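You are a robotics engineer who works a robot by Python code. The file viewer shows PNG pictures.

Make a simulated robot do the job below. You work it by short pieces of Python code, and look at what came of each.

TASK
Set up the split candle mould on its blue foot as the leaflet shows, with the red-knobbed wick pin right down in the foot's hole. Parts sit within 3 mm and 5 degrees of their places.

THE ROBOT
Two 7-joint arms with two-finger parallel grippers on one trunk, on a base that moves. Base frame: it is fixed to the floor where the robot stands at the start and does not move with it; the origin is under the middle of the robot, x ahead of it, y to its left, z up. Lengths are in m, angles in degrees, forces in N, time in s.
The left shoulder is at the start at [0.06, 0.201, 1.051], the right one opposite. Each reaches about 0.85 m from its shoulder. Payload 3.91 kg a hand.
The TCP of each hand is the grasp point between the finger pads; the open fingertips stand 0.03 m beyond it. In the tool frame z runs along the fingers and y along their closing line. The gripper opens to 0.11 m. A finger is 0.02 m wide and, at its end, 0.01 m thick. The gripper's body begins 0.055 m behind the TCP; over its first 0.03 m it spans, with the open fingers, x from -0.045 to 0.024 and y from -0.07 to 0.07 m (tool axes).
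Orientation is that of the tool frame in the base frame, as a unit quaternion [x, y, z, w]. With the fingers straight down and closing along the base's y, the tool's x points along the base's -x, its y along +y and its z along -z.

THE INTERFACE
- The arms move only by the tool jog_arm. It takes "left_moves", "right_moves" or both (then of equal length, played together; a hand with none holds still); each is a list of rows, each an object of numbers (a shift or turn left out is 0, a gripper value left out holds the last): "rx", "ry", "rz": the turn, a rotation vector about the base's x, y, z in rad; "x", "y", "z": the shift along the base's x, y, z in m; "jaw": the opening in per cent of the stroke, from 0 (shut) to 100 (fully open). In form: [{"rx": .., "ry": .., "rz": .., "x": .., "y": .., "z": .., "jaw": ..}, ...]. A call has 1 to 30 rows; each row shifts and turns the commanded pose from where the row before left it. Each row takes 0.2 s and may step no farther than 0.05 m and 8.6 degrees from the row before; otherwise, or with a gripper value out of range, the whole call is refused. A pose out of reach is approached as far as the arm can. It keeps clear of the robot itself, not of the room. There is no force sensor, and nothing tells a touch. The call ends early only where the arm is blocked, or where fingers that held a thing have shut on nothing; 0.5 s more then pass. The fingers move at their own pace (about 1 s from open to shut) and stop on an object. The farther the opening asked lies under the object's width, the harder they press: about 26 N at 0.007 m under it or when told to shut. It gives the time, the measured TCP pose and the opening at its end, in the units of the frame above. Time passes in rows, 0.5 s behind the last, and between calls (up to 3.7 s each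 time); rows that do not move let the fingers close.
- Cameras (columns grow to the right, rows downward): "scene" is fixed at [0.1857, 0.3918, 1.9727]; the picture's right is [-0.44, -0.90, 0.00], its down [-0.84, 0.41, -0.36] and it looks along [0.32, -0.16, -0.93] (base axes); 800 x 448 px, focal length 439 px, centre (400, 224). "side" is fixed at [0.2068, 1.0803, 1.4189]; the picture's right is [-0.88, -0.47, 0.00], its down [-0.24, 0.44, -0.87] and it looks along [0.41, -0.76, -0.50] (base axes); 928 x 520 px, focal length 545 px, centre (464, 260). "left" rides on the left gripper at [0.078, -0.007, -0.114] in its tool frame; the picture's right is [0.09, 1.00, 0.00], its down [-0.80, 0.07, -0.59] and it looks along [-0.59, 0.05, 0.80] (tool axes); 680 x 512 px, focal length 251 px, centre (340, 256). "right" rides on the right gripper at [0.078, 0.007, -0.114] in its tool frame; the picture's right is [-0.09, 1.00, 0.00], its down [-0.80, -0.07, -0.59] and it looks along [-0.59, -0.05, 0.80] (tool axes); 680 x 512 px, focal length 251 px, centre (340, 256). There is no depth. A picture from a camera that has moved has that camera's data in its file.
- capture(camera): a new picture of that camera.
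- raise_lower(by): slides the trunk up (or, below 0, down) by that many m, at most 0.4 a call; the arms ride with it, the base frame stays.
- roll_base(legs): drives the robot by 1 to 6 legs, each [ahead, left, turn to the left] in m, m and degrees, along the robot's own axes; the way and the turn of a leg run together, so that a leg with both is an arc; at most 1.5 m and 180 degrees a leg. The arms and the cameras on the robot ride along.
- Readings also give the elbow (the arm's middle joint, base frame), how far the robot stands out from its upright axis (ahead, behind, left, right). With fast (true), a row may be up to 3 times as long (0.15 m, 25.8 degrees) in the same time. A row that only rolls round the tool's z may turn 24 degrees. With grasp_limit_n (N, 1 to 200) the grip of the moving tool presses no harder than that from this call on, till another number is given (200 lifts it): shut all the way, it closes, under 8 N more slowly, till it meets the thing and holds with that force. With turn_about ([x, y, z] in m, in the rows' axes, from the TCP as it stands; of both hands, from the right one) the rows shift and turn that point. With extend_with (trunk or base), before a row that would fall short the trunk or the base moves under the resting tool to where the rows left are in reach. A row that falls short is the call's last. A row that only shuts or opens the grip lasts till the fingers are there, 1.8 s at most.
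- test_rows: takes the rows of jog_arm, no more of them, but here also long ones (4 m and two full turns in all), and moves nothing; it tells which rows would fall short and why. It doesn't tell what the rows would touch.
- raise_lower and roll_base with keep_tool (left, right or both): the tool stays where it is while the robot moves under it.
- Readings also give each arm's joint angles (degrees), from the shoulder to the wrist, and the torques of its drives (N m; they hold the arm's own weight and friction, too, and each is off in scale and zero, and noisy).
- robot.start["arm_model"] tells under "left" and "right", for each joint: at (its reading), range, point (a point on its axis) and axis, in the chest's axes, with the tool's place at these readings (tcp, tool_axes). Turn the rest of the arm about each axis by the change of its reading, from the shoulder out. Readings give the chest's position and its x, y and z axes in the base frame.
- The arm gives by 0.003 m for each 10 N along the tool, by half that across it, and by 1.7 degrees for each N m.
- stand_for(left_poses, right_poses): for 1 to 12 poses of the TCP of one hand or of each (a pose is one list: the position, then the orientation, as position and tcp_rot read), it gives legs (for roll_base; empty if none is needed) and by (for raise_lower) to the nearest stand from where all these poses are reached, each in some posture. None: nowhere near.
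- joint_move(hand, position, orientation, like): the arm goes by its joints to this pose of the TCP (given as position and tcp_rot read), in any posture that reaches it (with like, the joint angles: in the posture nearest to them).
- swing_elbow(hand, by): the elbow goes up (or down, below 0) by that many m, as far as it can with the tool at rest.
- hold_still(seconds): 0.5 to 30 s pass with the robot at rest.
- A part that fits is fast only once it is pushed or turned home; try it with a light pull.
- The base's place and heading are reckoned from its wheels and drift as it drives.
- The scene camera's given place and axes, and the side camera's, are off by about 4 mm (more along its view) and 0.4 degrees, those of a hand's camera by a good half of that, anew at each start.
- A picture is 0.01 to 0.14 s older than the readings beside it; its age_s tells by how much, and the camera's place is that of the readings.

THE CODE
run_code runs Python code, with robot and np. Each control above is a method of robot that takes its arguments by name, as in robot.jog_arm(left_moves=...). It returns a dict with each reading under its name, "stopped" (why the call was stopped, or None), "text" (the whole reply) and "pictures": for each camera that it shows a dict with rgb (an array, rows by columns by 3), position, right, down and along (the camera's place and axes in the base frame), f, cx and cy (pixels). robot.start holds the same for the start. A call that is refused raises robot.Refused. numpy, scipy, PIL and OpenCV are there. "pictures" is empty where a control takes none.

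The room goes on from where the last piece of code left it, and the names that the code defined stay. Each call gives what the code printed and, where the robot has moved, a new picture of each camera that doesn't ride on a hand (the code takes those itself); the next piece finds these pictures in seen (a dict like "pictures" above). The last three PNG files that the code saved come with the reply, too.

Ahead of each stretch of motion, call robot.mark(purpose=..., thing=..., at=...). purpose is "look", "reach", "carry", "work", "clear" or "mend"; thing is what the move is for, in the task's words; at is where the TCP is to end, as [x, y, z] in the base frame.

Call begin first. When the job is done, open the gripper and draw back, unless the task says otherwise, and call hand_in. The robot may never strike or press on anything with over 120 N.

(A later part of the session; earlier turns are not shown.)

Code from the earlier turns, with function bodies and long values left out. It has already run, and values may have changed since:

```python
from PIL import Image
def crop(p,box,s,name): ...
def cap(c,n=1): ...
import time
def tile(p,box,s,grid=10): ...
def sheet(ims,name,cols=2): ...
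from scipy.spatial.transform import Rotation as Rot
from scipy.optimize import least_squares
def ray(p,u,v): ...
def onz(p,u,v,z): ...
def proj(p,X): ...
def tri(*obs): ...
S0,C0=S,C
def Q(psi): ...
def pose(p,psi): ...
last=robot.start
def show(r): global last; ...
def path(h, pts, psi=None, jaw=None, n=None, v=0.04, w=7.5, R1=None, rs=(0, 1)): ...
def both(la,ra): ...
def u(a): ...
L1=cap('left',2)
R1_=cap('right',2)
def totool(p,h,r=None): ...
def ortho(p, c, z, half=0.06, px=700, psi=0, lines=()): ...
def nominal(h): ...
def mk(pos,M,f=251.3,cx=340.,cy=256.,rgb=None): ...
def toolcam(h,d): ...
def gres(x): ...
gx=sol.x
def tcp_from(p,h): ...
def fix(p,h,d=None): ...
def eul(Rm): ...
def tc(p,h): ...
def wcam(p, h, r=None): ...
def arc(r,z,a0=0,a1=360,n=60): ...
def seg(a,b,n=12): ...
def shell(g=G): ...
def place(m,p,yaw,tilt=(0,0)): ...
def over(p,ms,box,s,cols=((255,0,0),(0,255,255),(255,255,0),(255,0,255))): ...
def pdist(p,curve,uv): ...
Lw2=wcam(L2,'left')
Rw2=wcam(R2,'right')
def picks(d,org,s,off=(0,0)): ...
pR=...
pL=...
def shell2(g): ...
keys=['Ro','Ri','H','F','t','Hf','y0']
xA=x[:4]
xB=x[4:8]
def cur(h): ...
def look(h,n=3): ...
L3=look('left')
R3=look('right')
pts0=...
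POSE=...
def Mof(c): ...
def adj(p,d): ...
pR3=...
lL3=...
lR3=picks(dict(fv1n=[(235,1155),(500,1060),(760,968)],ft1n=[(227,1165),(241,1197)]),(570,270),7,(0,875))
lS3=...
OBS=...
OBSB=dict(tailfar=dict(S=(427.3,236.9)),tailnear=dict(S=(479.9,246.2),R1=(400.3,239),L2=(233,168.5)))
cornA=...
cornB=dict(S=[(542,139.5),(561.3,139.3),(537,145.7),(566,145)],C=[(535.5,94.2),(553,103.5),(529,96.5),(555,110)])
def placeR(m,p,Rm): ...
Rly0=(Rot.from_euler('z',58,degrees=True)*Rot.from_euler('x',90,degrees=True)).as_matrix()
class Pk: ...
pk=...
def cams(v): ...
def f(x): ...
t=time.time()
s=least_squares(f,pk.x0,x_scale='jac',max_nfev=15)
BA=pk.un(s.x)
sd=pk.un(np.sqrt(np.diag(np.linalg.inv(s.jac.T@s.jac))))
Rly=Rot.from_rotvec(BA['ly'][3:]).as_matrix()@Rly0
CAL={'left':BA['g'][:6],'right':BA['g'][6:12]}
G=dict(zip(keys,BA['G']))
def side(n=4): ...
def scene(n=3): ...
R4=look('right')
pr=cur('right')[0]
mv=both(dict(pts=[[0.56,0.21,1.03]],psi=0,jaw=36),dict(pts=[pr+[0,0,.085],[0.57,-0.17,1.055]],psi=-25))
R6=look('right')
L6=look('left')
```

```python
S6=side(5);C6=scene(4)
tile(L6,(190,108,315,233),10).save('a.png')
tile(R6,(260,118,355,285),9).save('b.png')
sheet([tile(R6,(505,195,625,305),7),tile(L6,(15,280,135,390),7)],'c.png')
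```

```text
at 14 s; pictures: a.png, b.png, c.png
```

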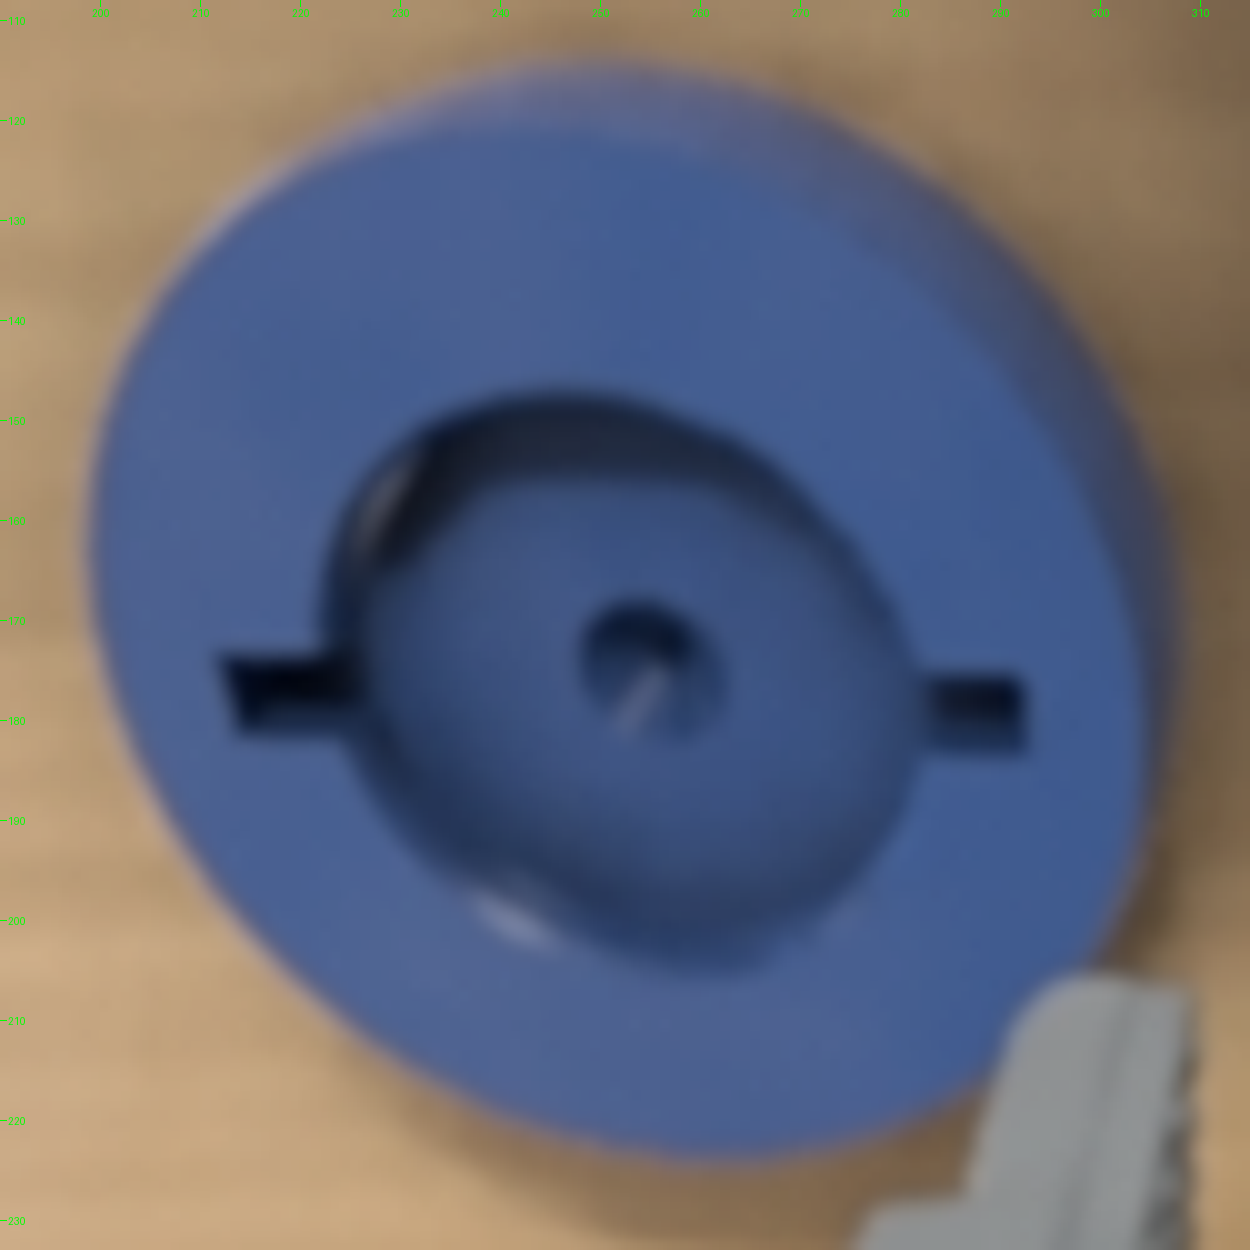

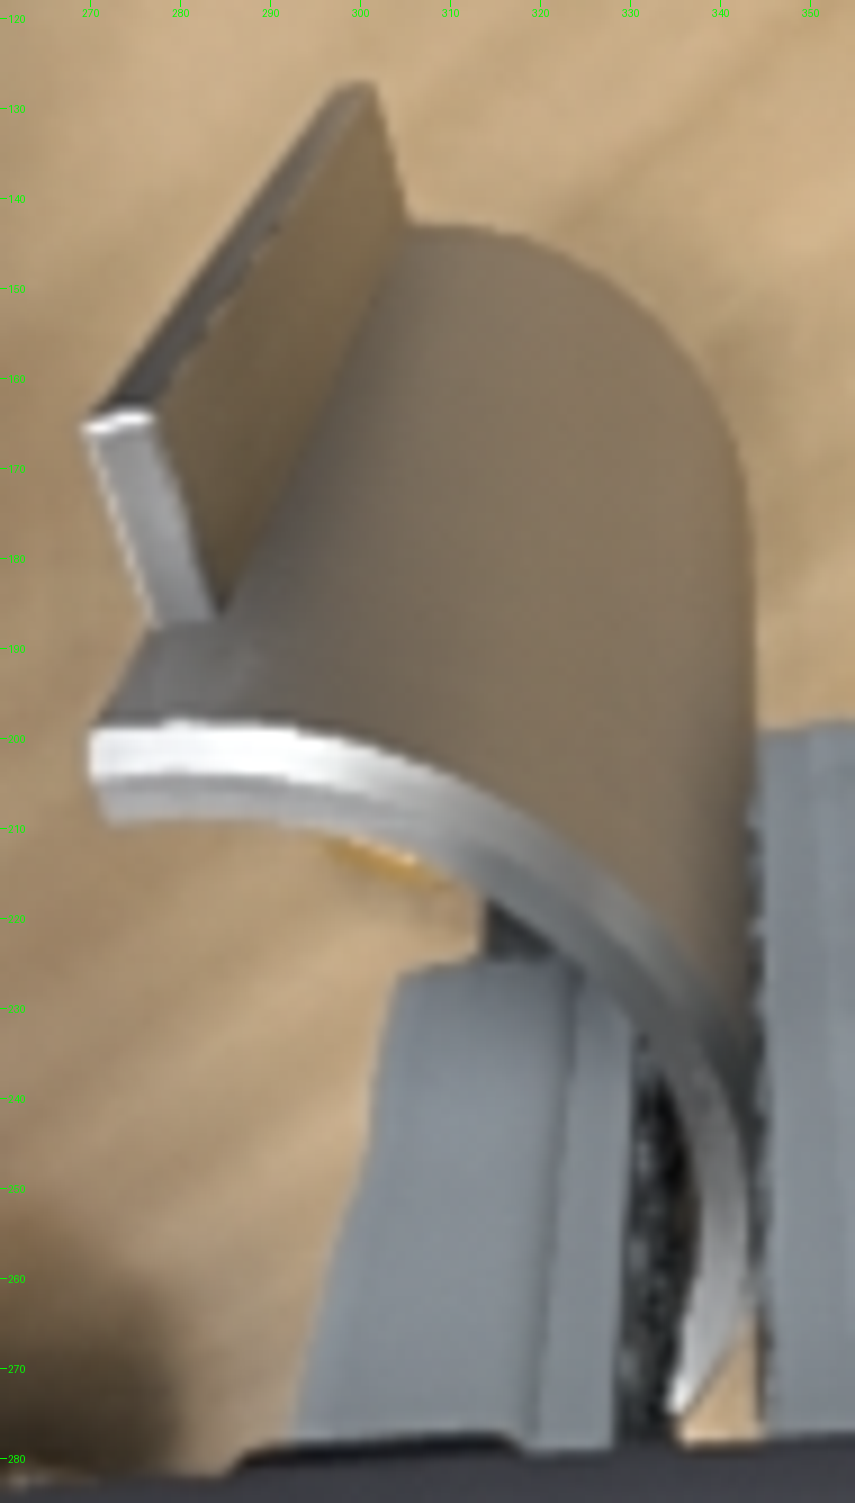

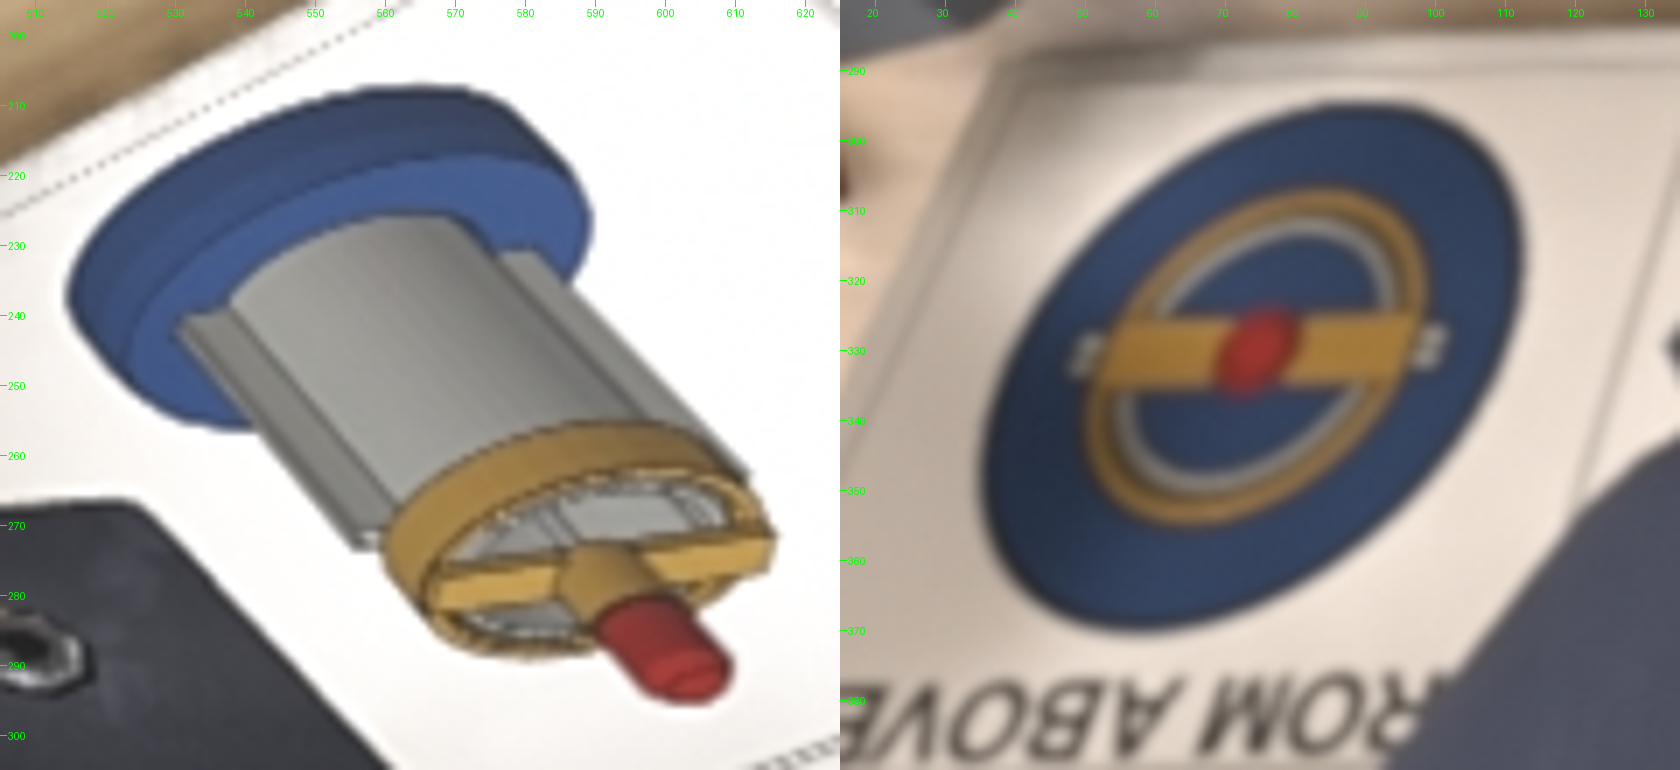

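```python
GF=dict(R=.058,H=.03,Rs=.032,nw=.005,nl=.042,fl=.017,rh=.008)
def foot(g):
    m=dict(top=arc(g['R'],g['H'],n=120),bot=arc(g['R'],0,n=120),mouth=arc(g['Rs'],g['H'],n=90),hole=arc(g['rh'],g['fl']),floor=arc(.030,g['fl']))
    for s,n in((-1,'n'),(1,'f')):
        m['ne'+n]=seg([s*g['nl'],-g['nw'],g['H']],[s*g['nl'],g['nw'],g['H']])
        for q,k in((-1,'m'),(1,'p')): m['n'+k+n]=seg([s*g['Rs'],q*g['nw'],g['H']],[s*g['nl'],q*g['nw'],g['H']])
    return m
fS=picks(dict(top=[(380,76),(230,110),(100,215),(55,330),(110,450),(300,505),(480,465),(600,360),(632,250),(540,115)],bot=[(320,624),(150,575),(480,590),(600,495)],mouth=[(350,155),(230,195),(175,290),(330,404),(450,365),(513,260)],nen=[(455,131)],nef=[(223,439)],nmn=[(428,138)],npn=[(463,155)],nmf=[(212,417)],npf=[(250,435)],hole=[(350,283),(305,318),(345,349),(392,312)],floor=[(350,202),(250,235)]),(333,380),7)
fL=picks(dict(top=[(87,540),(130,345),(250,195),(550,128),(850,230),(1050,440),(1148,720),(1120,900),(950,1100),(720,1163),(480,1110),(280,975),(140,760)],bot=[(600,60),(850,125),(1050,290),(1165,510)],mouth=[(570,388),(420,430),(335,530),(322,620),(380,815),(470,900),(700,975),(850,895),(912,785),(900,615),(780,465)],nen=[(226,695)],nef=[(1027,715)],npn=[(240,652),(300,654)],nmn=[(250,739),(310,738)],npf=[(950,673),(1010,673)],nmf=[(950,752),(1010,755)],hole=[(640,597),(578,655),(680,745),(728,690)]),(190,108),10)
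fk=list(GF)
def f(x):
    m=foot(dict(zip(fk,x[7:])));a=place(m,x[:3],x[3]);b=place(m,[x[4],x[5],x[2]],x[6])
    return np.r_[[pdist(L6,a[k],uv)/.5 for k,uv in fL],[pdist(S6,b[k],uv)/.5 for k,uv in fS],(x[2]-.861)/.0012]
def solve(f,x0):
    s=least_squares(f,x0,x_scale='jac');print('fit',s.x,'chi2',round(2*s.cost,1),len(s.fun));print(' sd',np.sqrt(np.diag(np.linalg.inv(s.jac.T@s.jac))));return s.x
x=solve(f,np.r_[.545,.683,.861,94,.545,.683,94,[GF[k] for k in fk]])
GF=dict(zip(fk,x[7:]));xF=x[:4];xFS=np.r_[x[4:6],x[2],x[6]]
# hand frame: tool frame turned so that z is up (x = -tool x)
def hc(p,h):
    c=toolcam(h,CAL[h]);F=Q(0).as_matrix(); return mk(F@c['position'],F@Mof(c),rgb=p['rgb'])
hB=picks(dict(ti=[(130,822),(220,820),(330,838),(480,893),(590,975),(665,1080),(699,1200),(690,1310),(670,1395)],toc=[(120,723),(260,722),(400,752),(540,822),(650,915),(720,1030)],bo=[(430,224),(520,237),(620,285),(700,370),(740,460)],endn=[(92,770),(106,815)],ft0n=[(85,440),(152,615)],ft1n=[(160,430),(215,600)],ften=[(100,416),(140,410)],fben=[(352,82)],fb1n=[(380,110),(406,210)],fv0n=[(120,378),(220,238),(315,105)]),(260,118),9)
def fit_inhand(p,h,pp,x0):
    c=hc(p,h)
    def f(x):
        a=place(shell2(G),x[:3],x[3],x[4:6]); return np.r_[[pdist(c,a[k],uv)/.5 for k,uv in pp],x[4]/.5,x[5]/2]
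    return solve(f,x0)
yB=fit_inhand(R6,'right',hB,[0,-.0267,-.1,-5,0,0])
sheet([over(L6,[place(foot(GF),xF[:3],xF[3])],(190,108,315,233),7),over(hc(R6,'right'),[place(shell2(G),yB[:3],yB[3],yB[4:])],(260,118,355,285),6)],'a.png')
```

```text
fit [ 0.5424  0.6884  0.861  94.6491  0.5395  0.6846 94.1669  0.0524  0.0311  0.03    0.0042  0.0406  0.0209  0.0078] chi2 71.1 75
 sd [0.0004 0.0004 0.001  0.2918 0.0007 0.0009 0.5648 0.0002 0.0006 0.0002 0.0002 0.0003 0.0007 0.0002]
fit [ 0.0002 -0.0261 -0.0982  5.0995 -0.2889 -0.3884] chi2 40.0 36
 sd [0.0002 0.0002 0.0006 0.3075 0.1115 0.1296]
at 14 s; pictures: a.png
```

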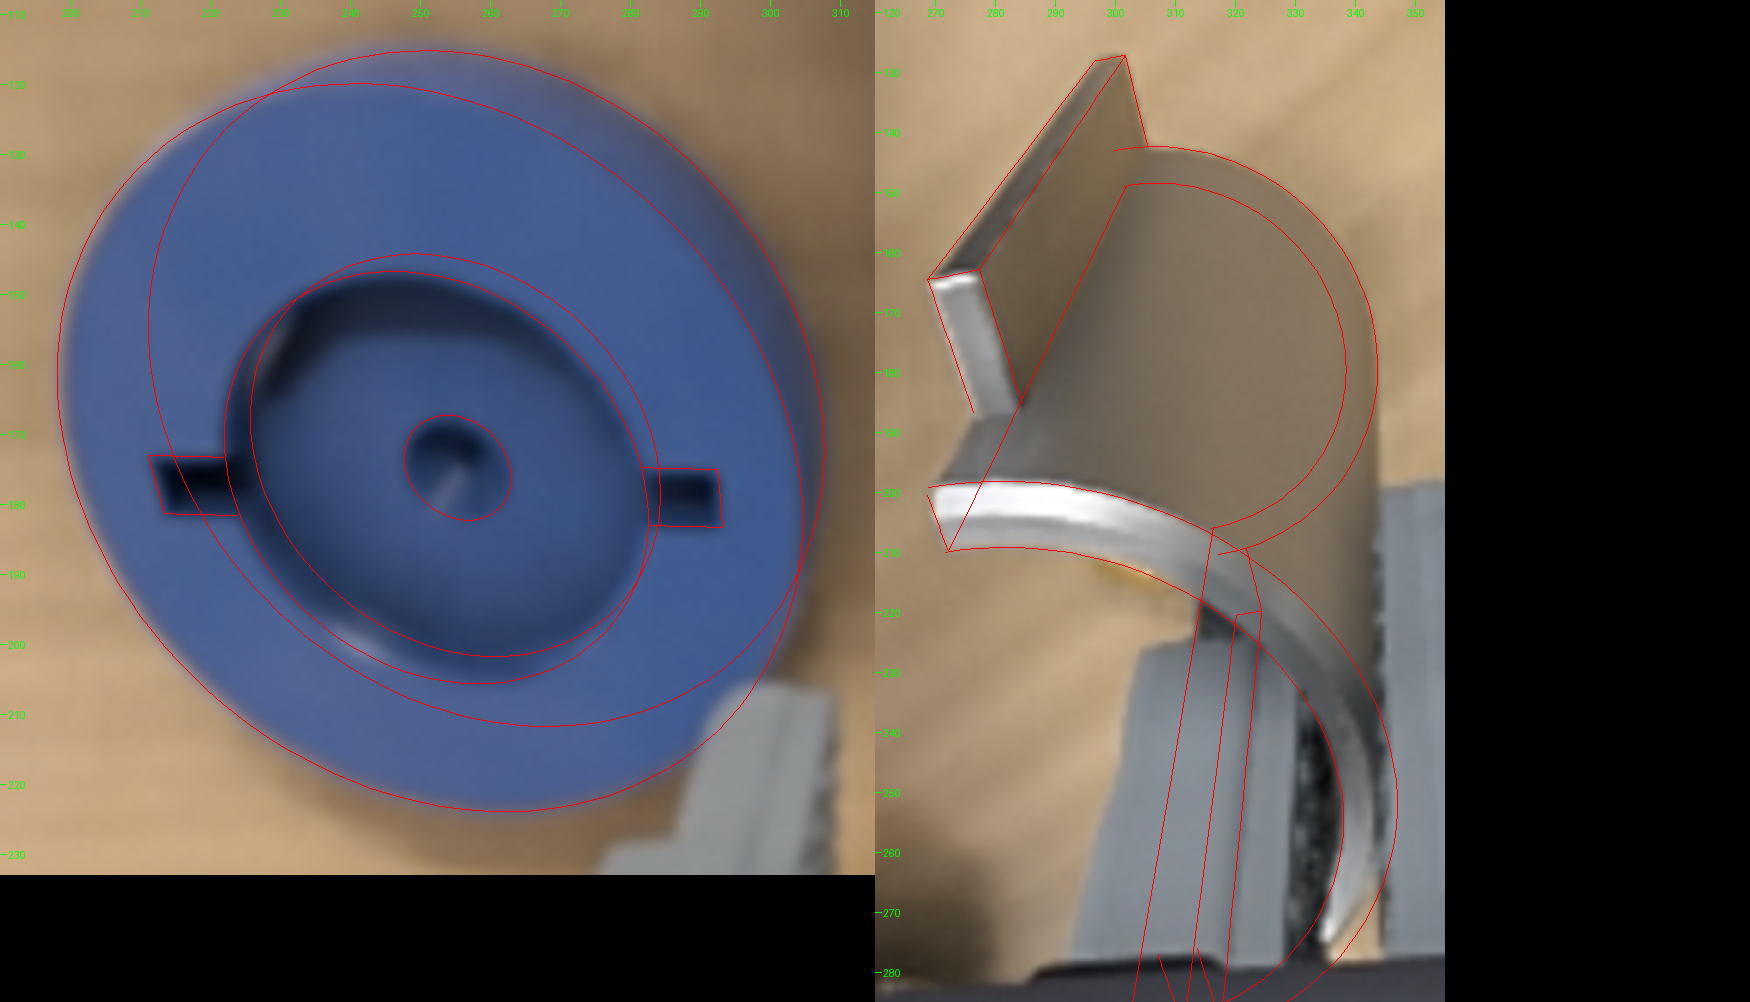

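```python
def Rz(a): return Rot.from_euler('z',a,degrees=True)
def tcp_for(y,p,yaw):
    # TCP pose that puts the held part (pose y in the hand frame) upright at p, yaw
    Ry=Rz(y[3])*Rot.from_rotvec(np.radians([y[4],y[5],0])); Rh=Rz(yaw)*Ry.inv()
    return np.array(p)-Rh.apply(y[:3]),Rh*Q(0)
tB,RB=tcp_for(yB,[xF[0],xF[1],0.909],xF[3]-180);print(tB)
robot.mark(purpose='carry',thing='first mould half',at=[float(tB[0]),float(tB[1]),0.982])
mv=both(dict(pts=[[0.53,0.94,1.04]],psi=0),dict(pts=[[tB[0],tB[1],1.06],tB],R1=RB,v=.03))
print(len(mv['left_moves']),robot.test_rows(**mv)['text'])
show(robot.jog_arm(**mv))
R7=look('right');L7=look('left');print(R7['t'],eul(R7['R']))
Image.fromarray(np.hstack([L7['rgb'],R7['rgb']])).save('a.png')
tile(R7,(235,100,380,235),9).save('b.png')
```

```text
[0.568  0.6877 1.0073]
14 every row is in reach
stopped None clock 17.8 base [0.1165, 0.5635, 0.4] chest [0.1207, 0.5638, 1.0491]
left [0.5305 0.9393 1.0398] yaw,ry,rx [-0.11  0.11  0.23] w 0.0398 [19.3, 11.3, 5.1, 95.2, -22.1, 69.7, -7.7] [-2.39, -9.44, 1.84, -4.83, -0.04, 0.04, -0.01]
right [0.567  0.6875 1.0055] yaw,ry,rx [-90.32  -0.16   0.32] w 0.0056 [-47.1, 51.7, -7.9, 71.3, -9.2, 70.4, 136.4] [-4.78, -14.98, 1.23, -7.84, 0.01, 0.01, 0.0]
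[0.5667 0.6876 1.0056] [-90.4503  -0.1763   0.2548]
at 18 s; pictures: scene, side, a.png, b.png
```

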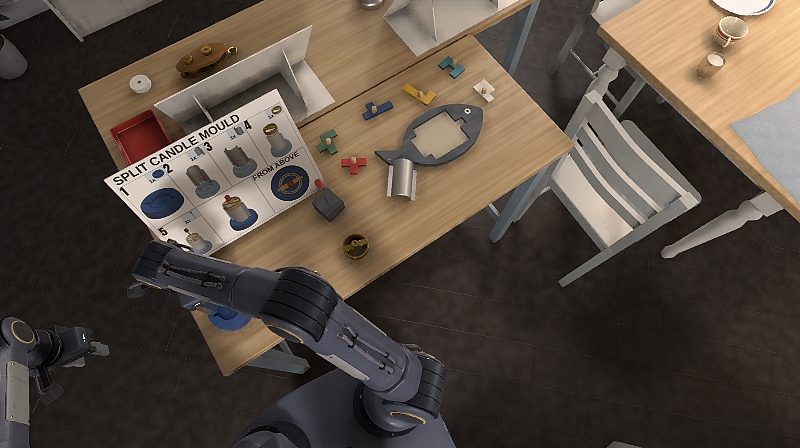

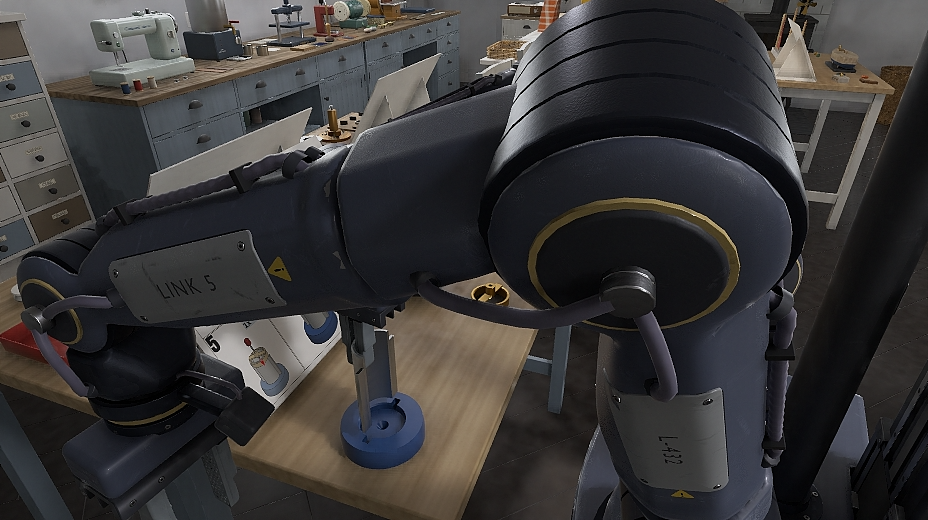

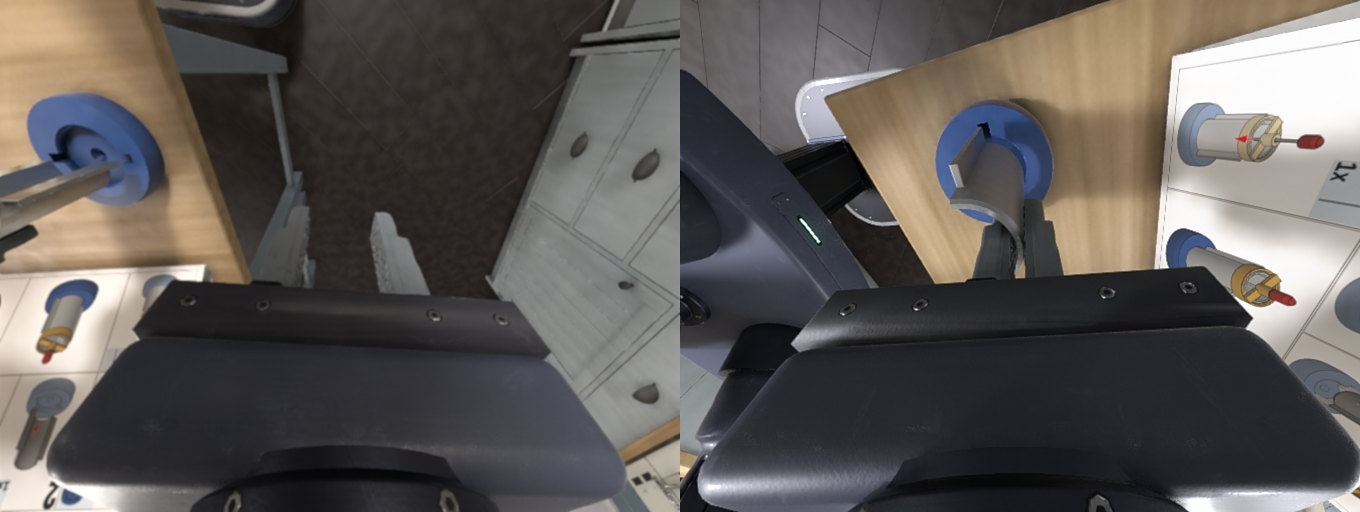

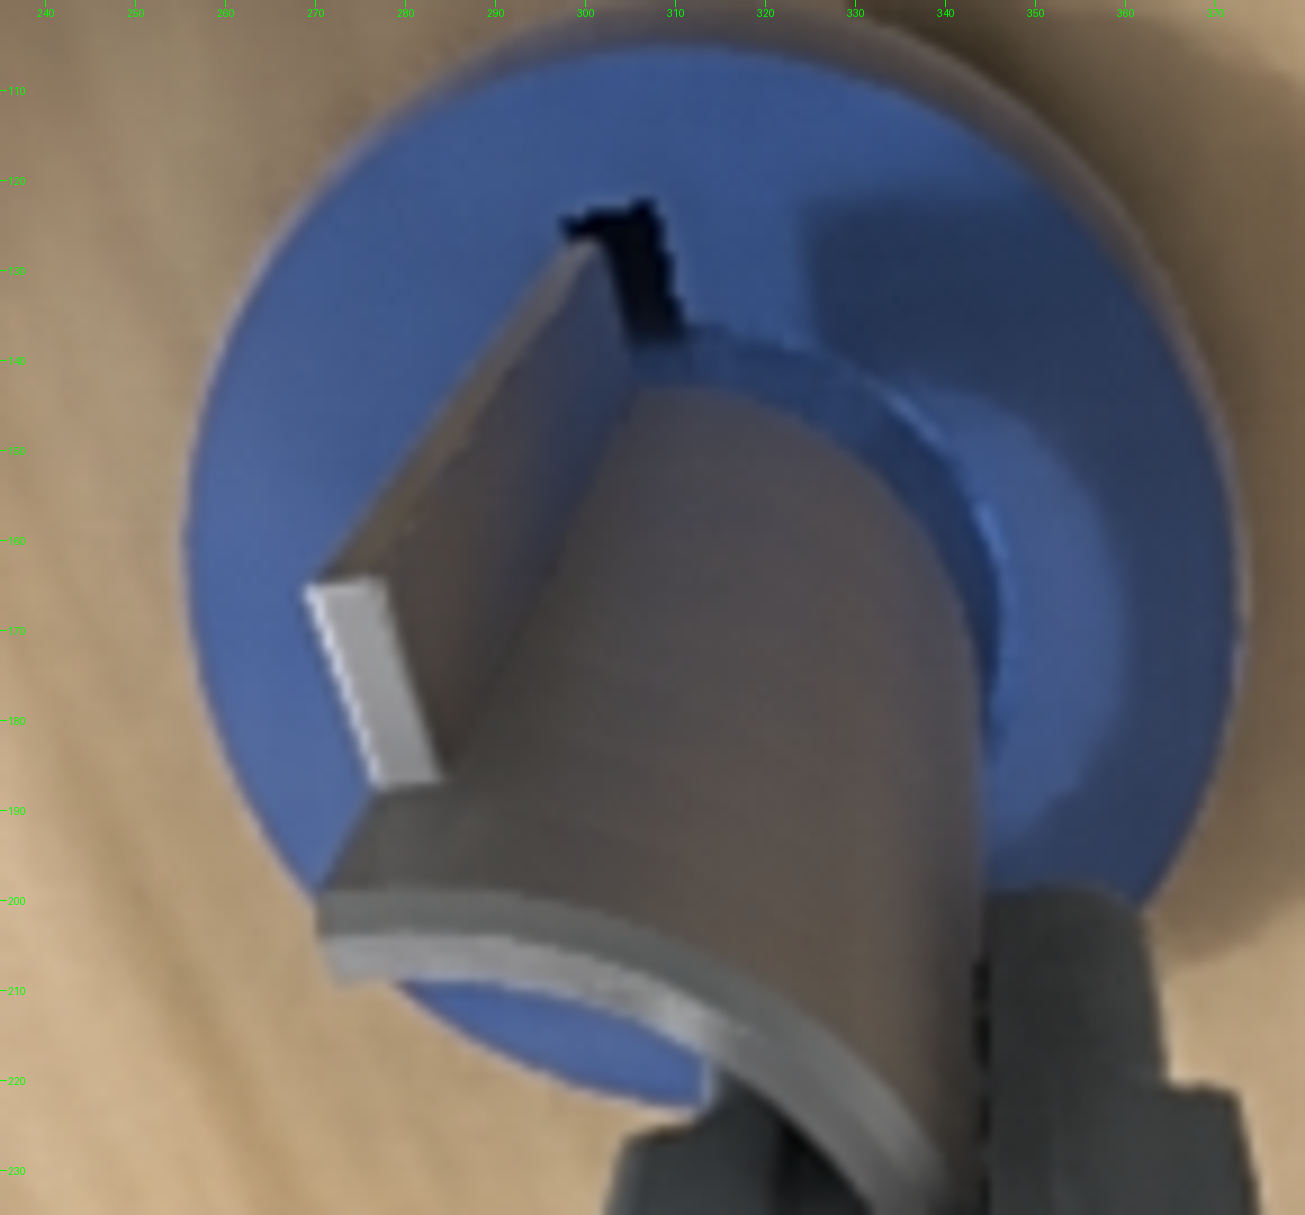

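```python
fR=picks(dict(top=[(690,43),(520,80),(380,160),(240,310),(185,520),(215,730),(300,890),(450,1022),(560,1075),(680,1107),(860,75),(1020,170),(1160,335),(1237,580),(1215,770),(1160,885)],mouth=[(720,325),(830,355),(940,430),(1003,560),(1000,660)],nen=[(600,207)],npn=[(660,220),(683,315)],nmn=[(560,230)]),(235,100),9)
def fit_foot(obs,x0,zs=.001):
    def f(x):
        g=dict(GF);g['R']+=x[4];g['Rs']+=x[5];g['nw']+=x[5];g['nl']+=x[5]
        a=place(foot(g),x[:3],x[3]); return np.r_[[pdist(c,a[k],uv)/.5 for c,pp in obs for k,uv in pp],(x[2]-.861)/zs,x[4]/.0003,x[5]/.0004]
    return solve(f,np.r_[x0,0,0])
x7=fit_foot([(R7,fR)],xF-[0,0,0,180])
def held(q,y):
    Rh=Rot.from_matrix(q['R'])*Q(0).inv(); Ry=Rz(y[3])*Rot.from_rotvec(np.radians([y[4],y[5],0]))
    return q['t']+Rh.apply(y[:3]),(Rh*Ry)
p,Rs_=held(R7,yB);print('shell',p,Rs_.as_euler('zyx',degrees=True),'in foot frame',Rz(x7[3]).inv().apply(p-x7[:3]))
S7=side(5)
dS=np.r_[xF[:3]-xFS[:3],0,0,0]
S7a=adj(S7,dS)
ms=[placeR(shell2(G),p,Rs_.as_matrix()),place(foot(GF),x7[:3],x7[3])]
sheet([tile(S7a,(335,350,430,475),8),over(S7a,ms,(335,350,430,475),8)],'a.png')
sheet([tile(L7,(20,90,170,210),5.5),over(L7,ms,(20,90,170,210),5.5)],'b.png')
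```

```text
fit [  0.5441   0.6883   0.8597 -85.1407  -0.0004   0.0001] chi2 29.8 28
 sd [0.0002 0.0003 0.0008 0.4307 0.0002 0.0002]
shell [0.541  0.6881 0.9074] [-85.3512   0.0802  -0.1558] in foot frame [ 0.     -0.0031  0.0477]
at 18 s; pictures: a.png, b.png
```

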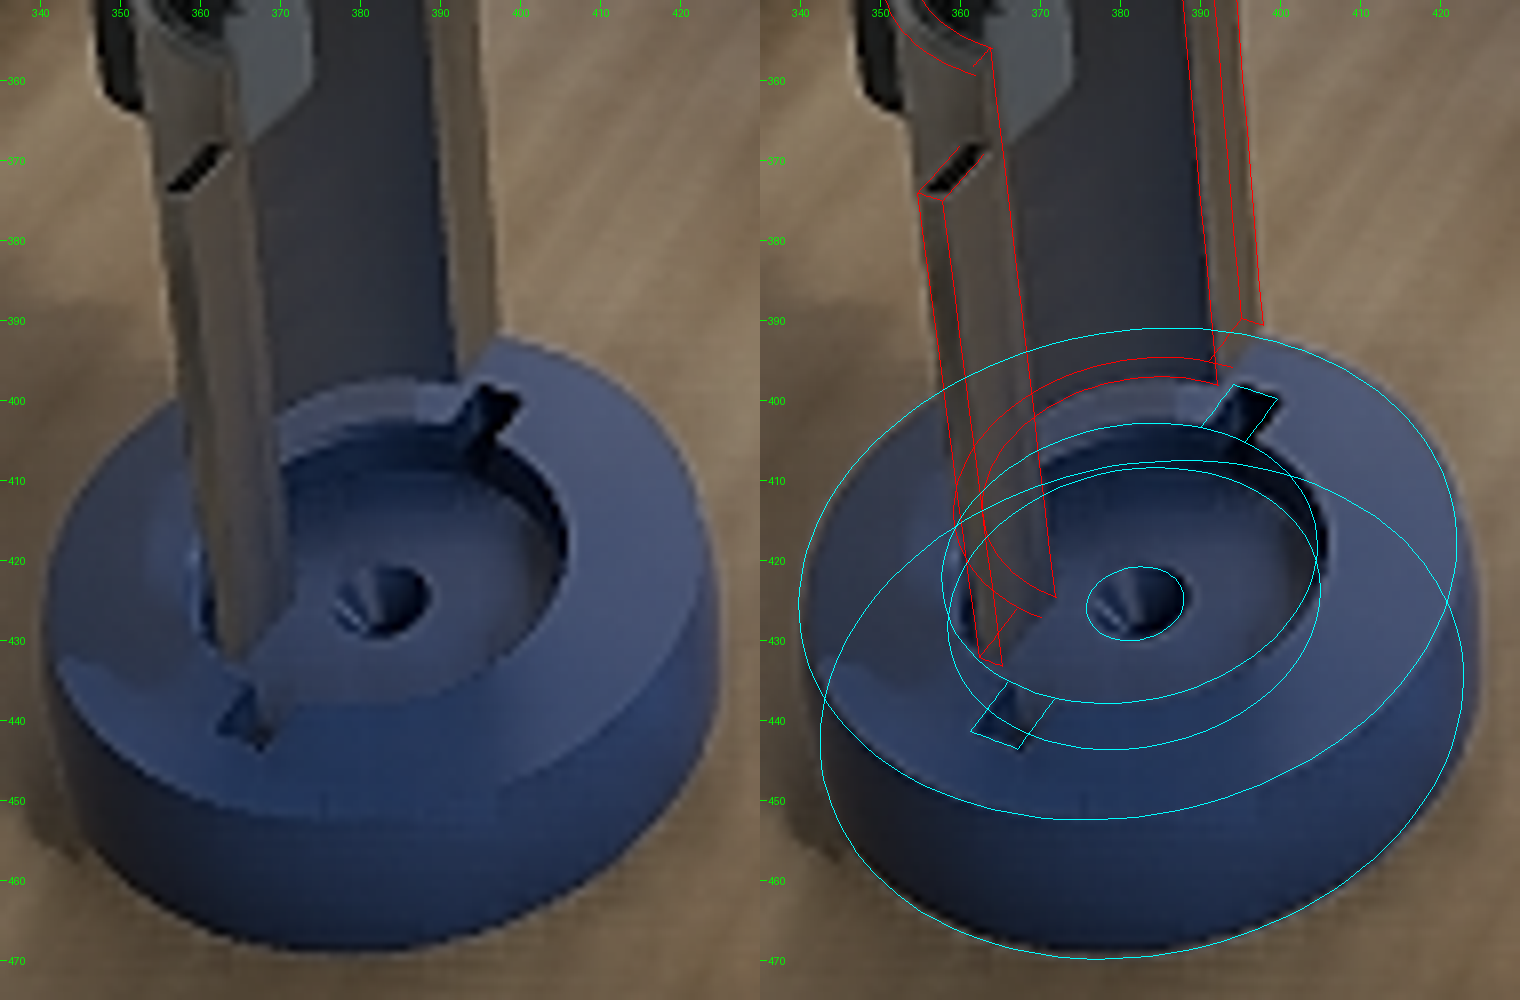

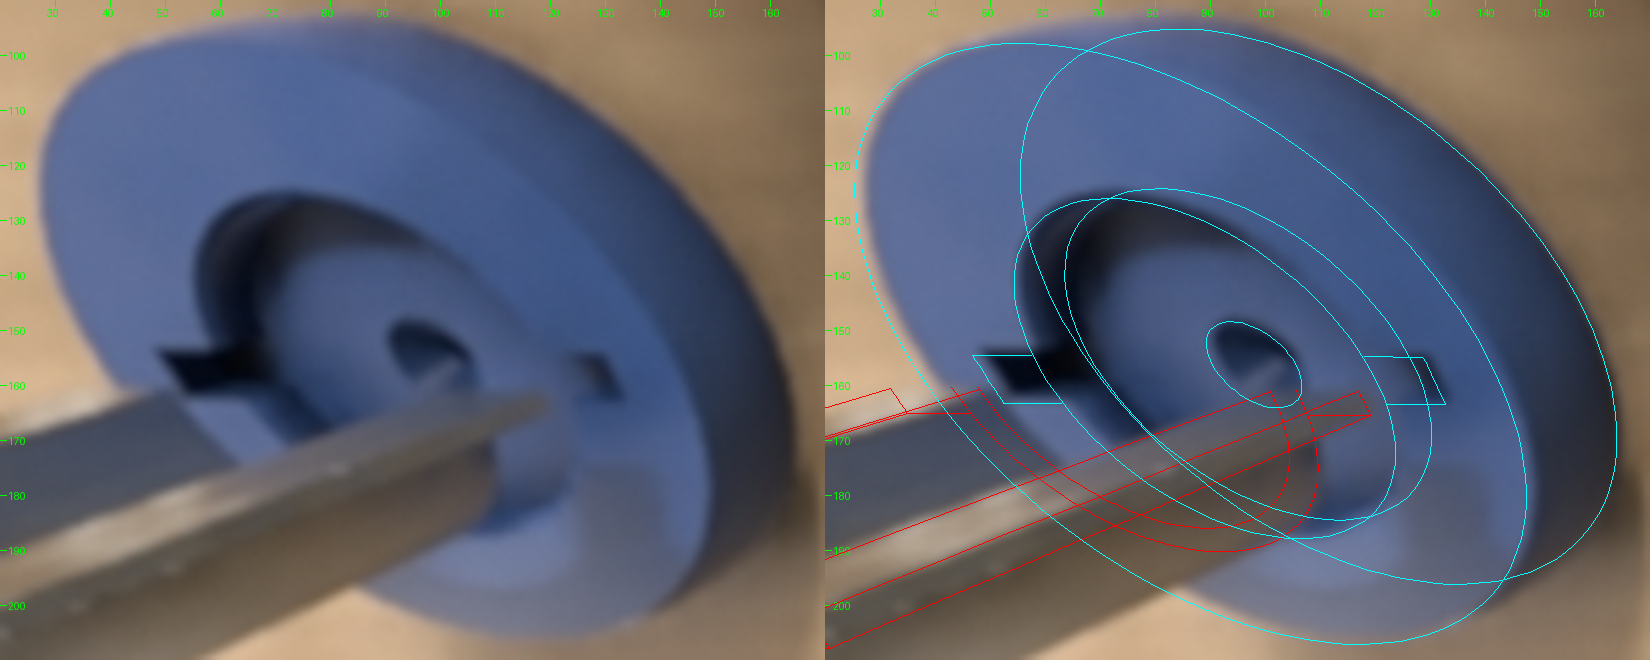

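```python
def rel(h,d,n,yaw=0,jaw=None,rv=None):
    p,Rm=cur(h); Rn=Rz(yaw)*Rm if rv is None else Rot.from_rotvec(rv)*Rm
    return path(h,[p+np.array(d)],R1=Rn,n=n,jaw=jaw)
show(robot.jog_arm(right_moves=rel('right',[0.001,0.0001,-0.0115],4)))
R8=look('right');L8=look('left');S8=adj(side(5),dS);print(R8['t'],eul(R8['R']))
p,Rs_=held(R8,yB);print('shell',p,Rz(x7[3]).inv().apply(p-x7[:3]))
ms=[placeR(shell2(G),p,Rs_.as_matrix()),place(foot(GF),x7[:3],x7[3])]
sheet([tile(R8,(245,100,380,235),6),over(R8,ms,(245,100,380,235),6),tile(S8,(335,375,430,470),8.5),tile(L8,(30,100,160,210),6.2)],'a.png')
```

```text
stopped None clock 19.6 base [0.1165, 0.5635, 0.4] chest [0.1207, 0.5637, 1.0491]
left [0.5305 0.9392 1.0399] yaw,ry,rx [-0.11  0.11  0.23] w 0.0398 [19.3, 11.3, 5.1, 95.2, -22.1, 69.7, -7.7] [-2.45, -9.49, 1.93, -4.83, -0.04, 0.05, -0.02]
right [0.5694 0.6865 0.9952] yaw,ry,rx [-90.32  -0.24   0.24] w 0.0056 [-46.8, 52.6, -8.0, 71.8, -9.2, 68.9, 136.3] [-4.82, -15.93, 1.13, -7.41, 0.08, -0.06, 0.03]
[0.5692 0.6871 0.9958] [-90.444   -0.2667   0.2334]
shell [0.5435 0.6875 0.8975] [ 0.0008 -0.0006  0.0378]
at 20 s; pictures: scene, side, a.png
```

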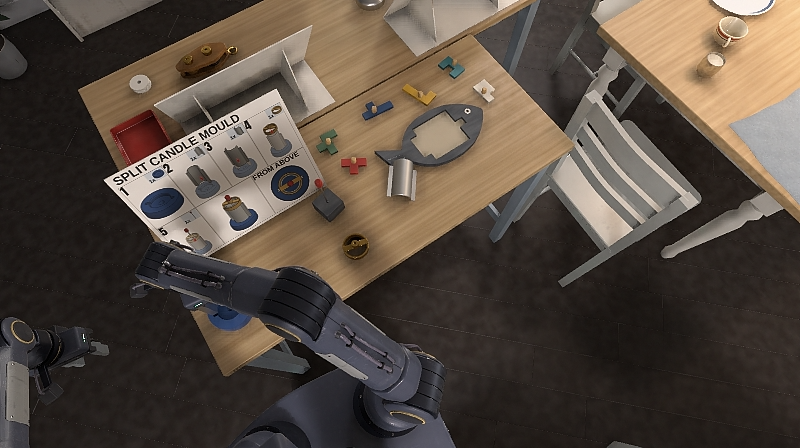

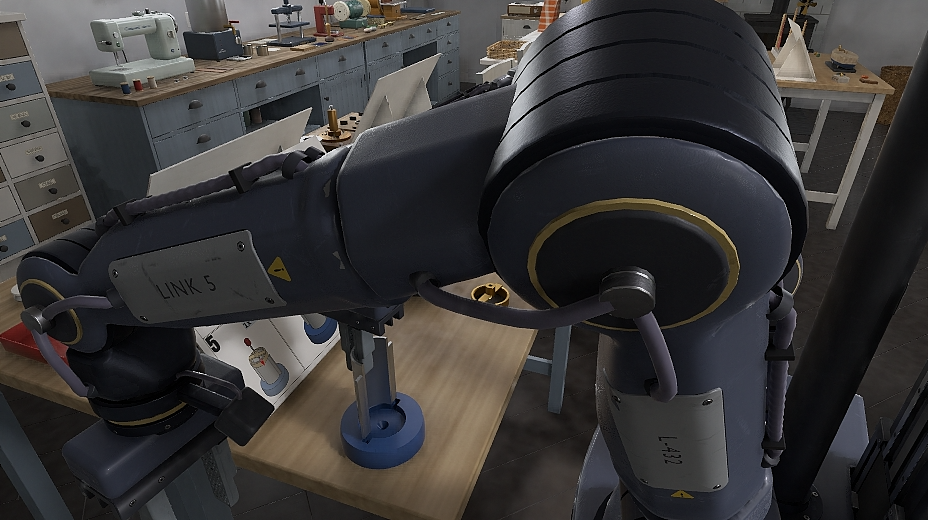

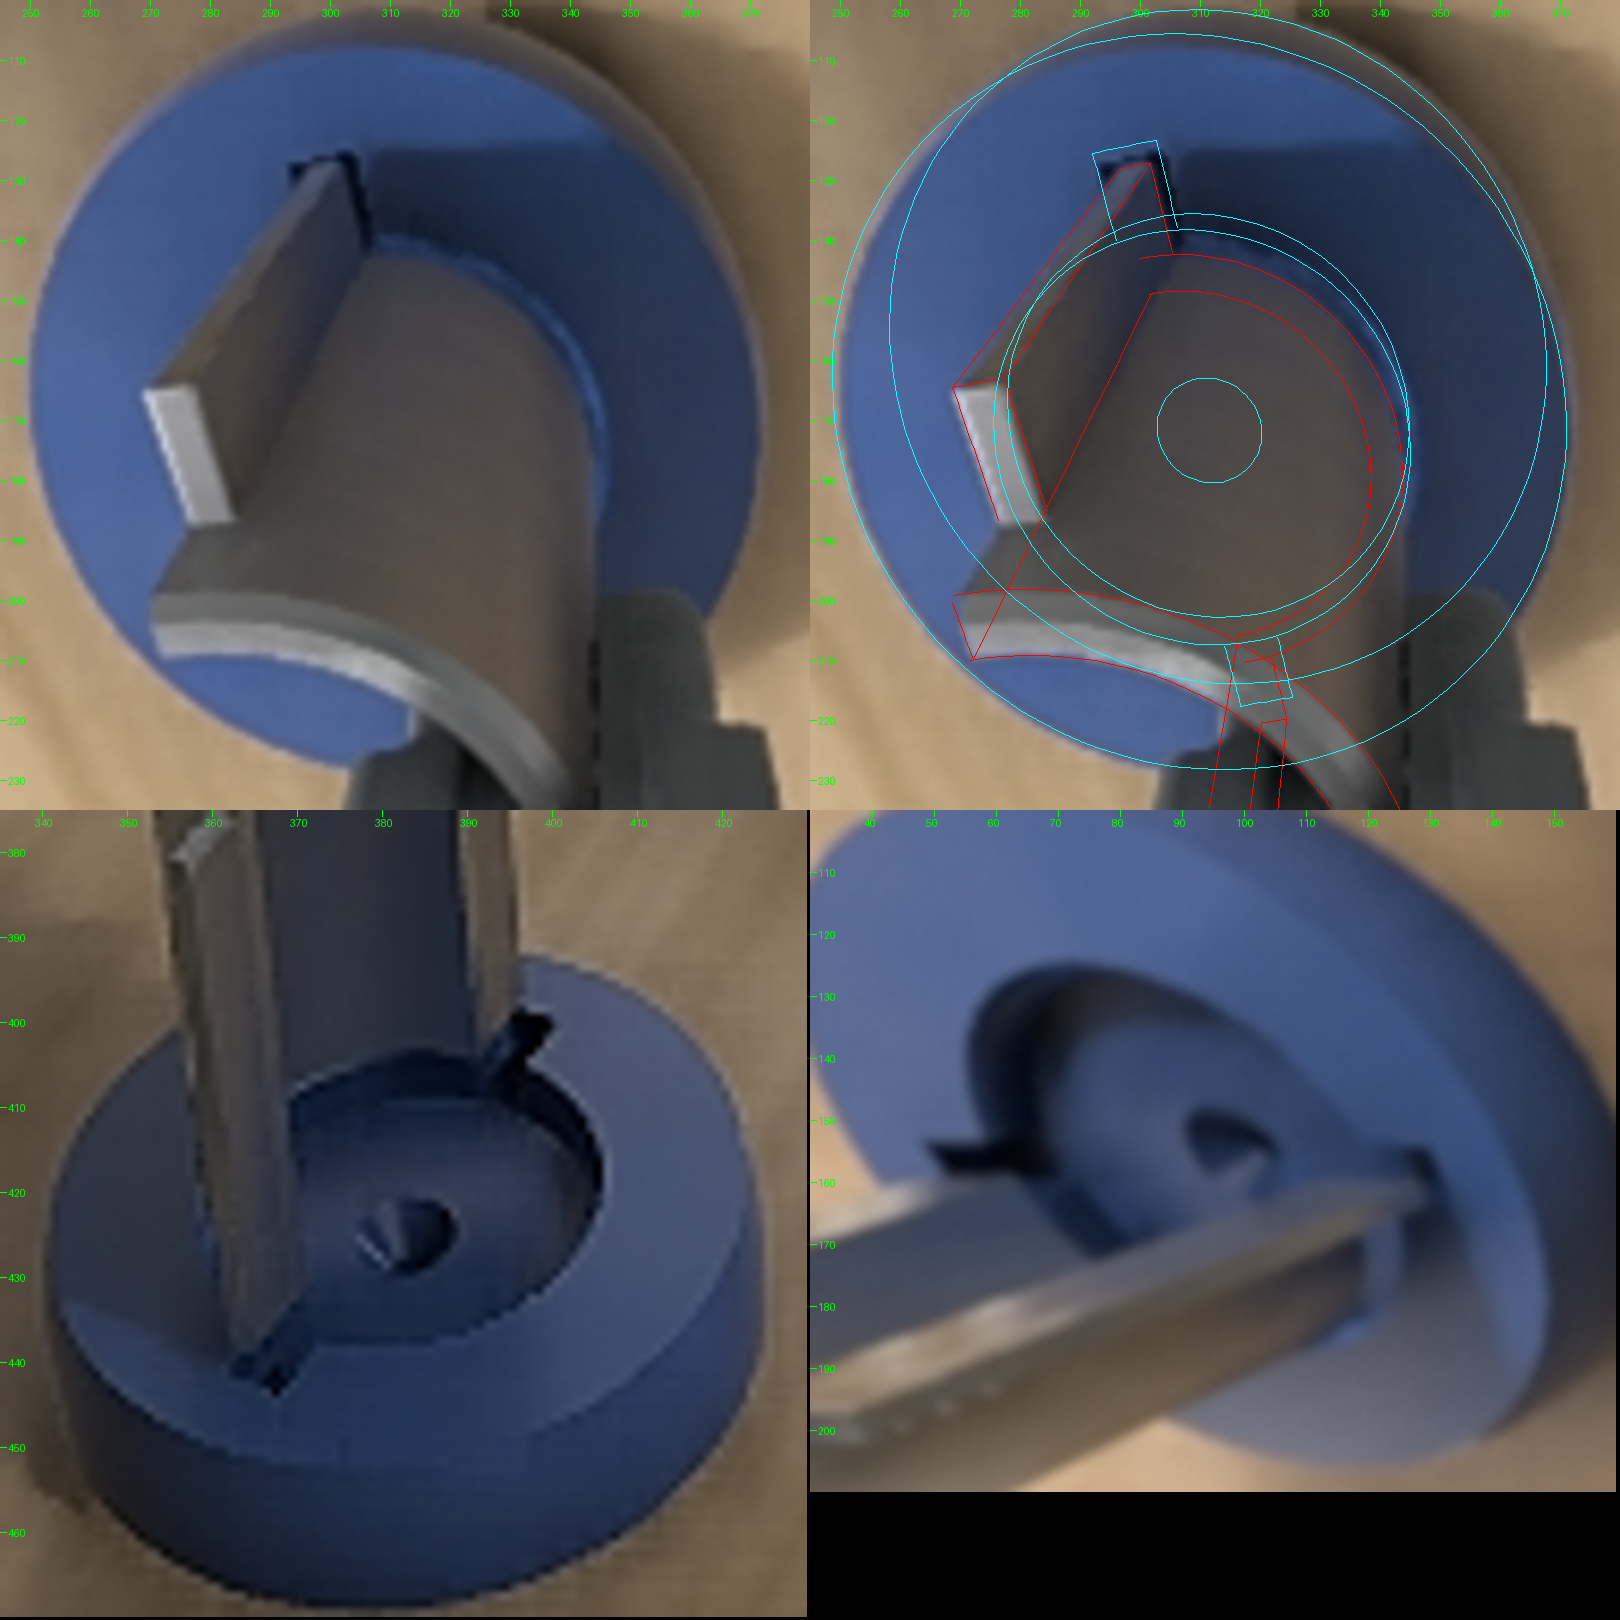

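```python
fR8=picks(dict(top=[(370,47),(200,92),(80,220),(29,400),(75,590),(200,722),(320,768),(560,100),(700,245),(760,430),(720,590)],mouth=[(400,233),(500,265),(580,345),(610,440)],nen=[(320,157)],npn=[(358,170),(372,228)],nmn=[(290,180)]),(245,100),6)
Ss=adj(S0,BA['S'])
def cpts(g=G):
    F,t,Ri,Hf,y0=g['F'],g['t'],g['Ri'],g['Hf'],g['y0']
    return dict(nb0=[-F,y0,0],nb1=[-F,t,0],ni=[-Ri,y0,0],fi=[Ri,y0,0],fb0=[F,y0,0],nt0=[-F,y0,Hf],nt1=[-F,t,Hf])
sp=picks(dict(nb0=[(258,1353)],nb1=[(232,1347)],ni=[(303,1290)],fi=[(478,1060)],fb0=[(521,1000)],nt0=[(190,870)],nt1=[(168,862)]),(335,375),8.5,(0,810))
def f(x):
    g=dict(GF);g['R']+=x[4]
    a=place(foot(g),x[:3],x[3]);o=[pdist(R8,a[k],uv)/.5 for k,uv in fR8]
    for k,uv in sp:
        X=Rz(x[3]).inv().apply(p+Rs_.apply(cpts()[k])-x[:3]); o+=list((proj(Ss,xFS[:3]+Rz(xFS[3]-180).apply(X))-uv)/.6)
    return np.r_[o,x[4]/.0004]
x8=solve(f,np.r_[x7[:4],0]);print('shell in foot frame',Rz(x8[3]).inv().apply(p-x8[:3]),Rs_.as_euler('zyx',degrees=True)[0]-x8[3])
```

```text
fit [  0.5446   0.6872   0.8614 -85.4446  -0.0003] chi2 90.5 34
 sd [0.0001 0.0002 0.0004 0.3383 0.0002]
shell in foot frame [-0.0004 -0.0011  0.0361] 0.09902993741151533
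at 20 s; pictures: none, as the robot has not moved
```

```python
show(robot.jog_arm(right_moves=rel('right',[0.0001,-0.0002,-0.0125],6)))
R9=look('right');L9=look('left');S9=adj(side(5),dS);print(R9['t'],eul(R9['R']))
sheet([tile(R9,(245,100,380,235),5),tile(S9,(335,375,430,470),7),tile(L9,(30,100,160,210),5.2)],'a.png',cols=3)
```

```text
stopped None clock 21.2 base [0.1165, 0.5635, 0.4] chest [0.1207, 0.5638, 1.0491]
left [0.5305 0.9393 1.0398] yaw,ry,rx [-0.11  0.11  0.23] w 0.0398 [19.3, 11.3, 5.1, 95.2, -22.1, 69.7, -7.7] [-2.4, -9.56, 1.81, -4.76, -0.03, 0.07, 0.0]
right [0.5679 0.6867 0.9831] yaw,ry,rx [-90.32  -0.24   0.24] w 0.0056 [-46.6, 53.1, -8.2, 73.3, -9.2, 66.9, 136.4] [-5.42, -15.0, 1.2, -7.28, 0.08, -0.07, 0.14]
[0.568  0.687  0.9827] [-90.4279  -0.2539   0.2994]
at 21 s; pictures: scene, side
```

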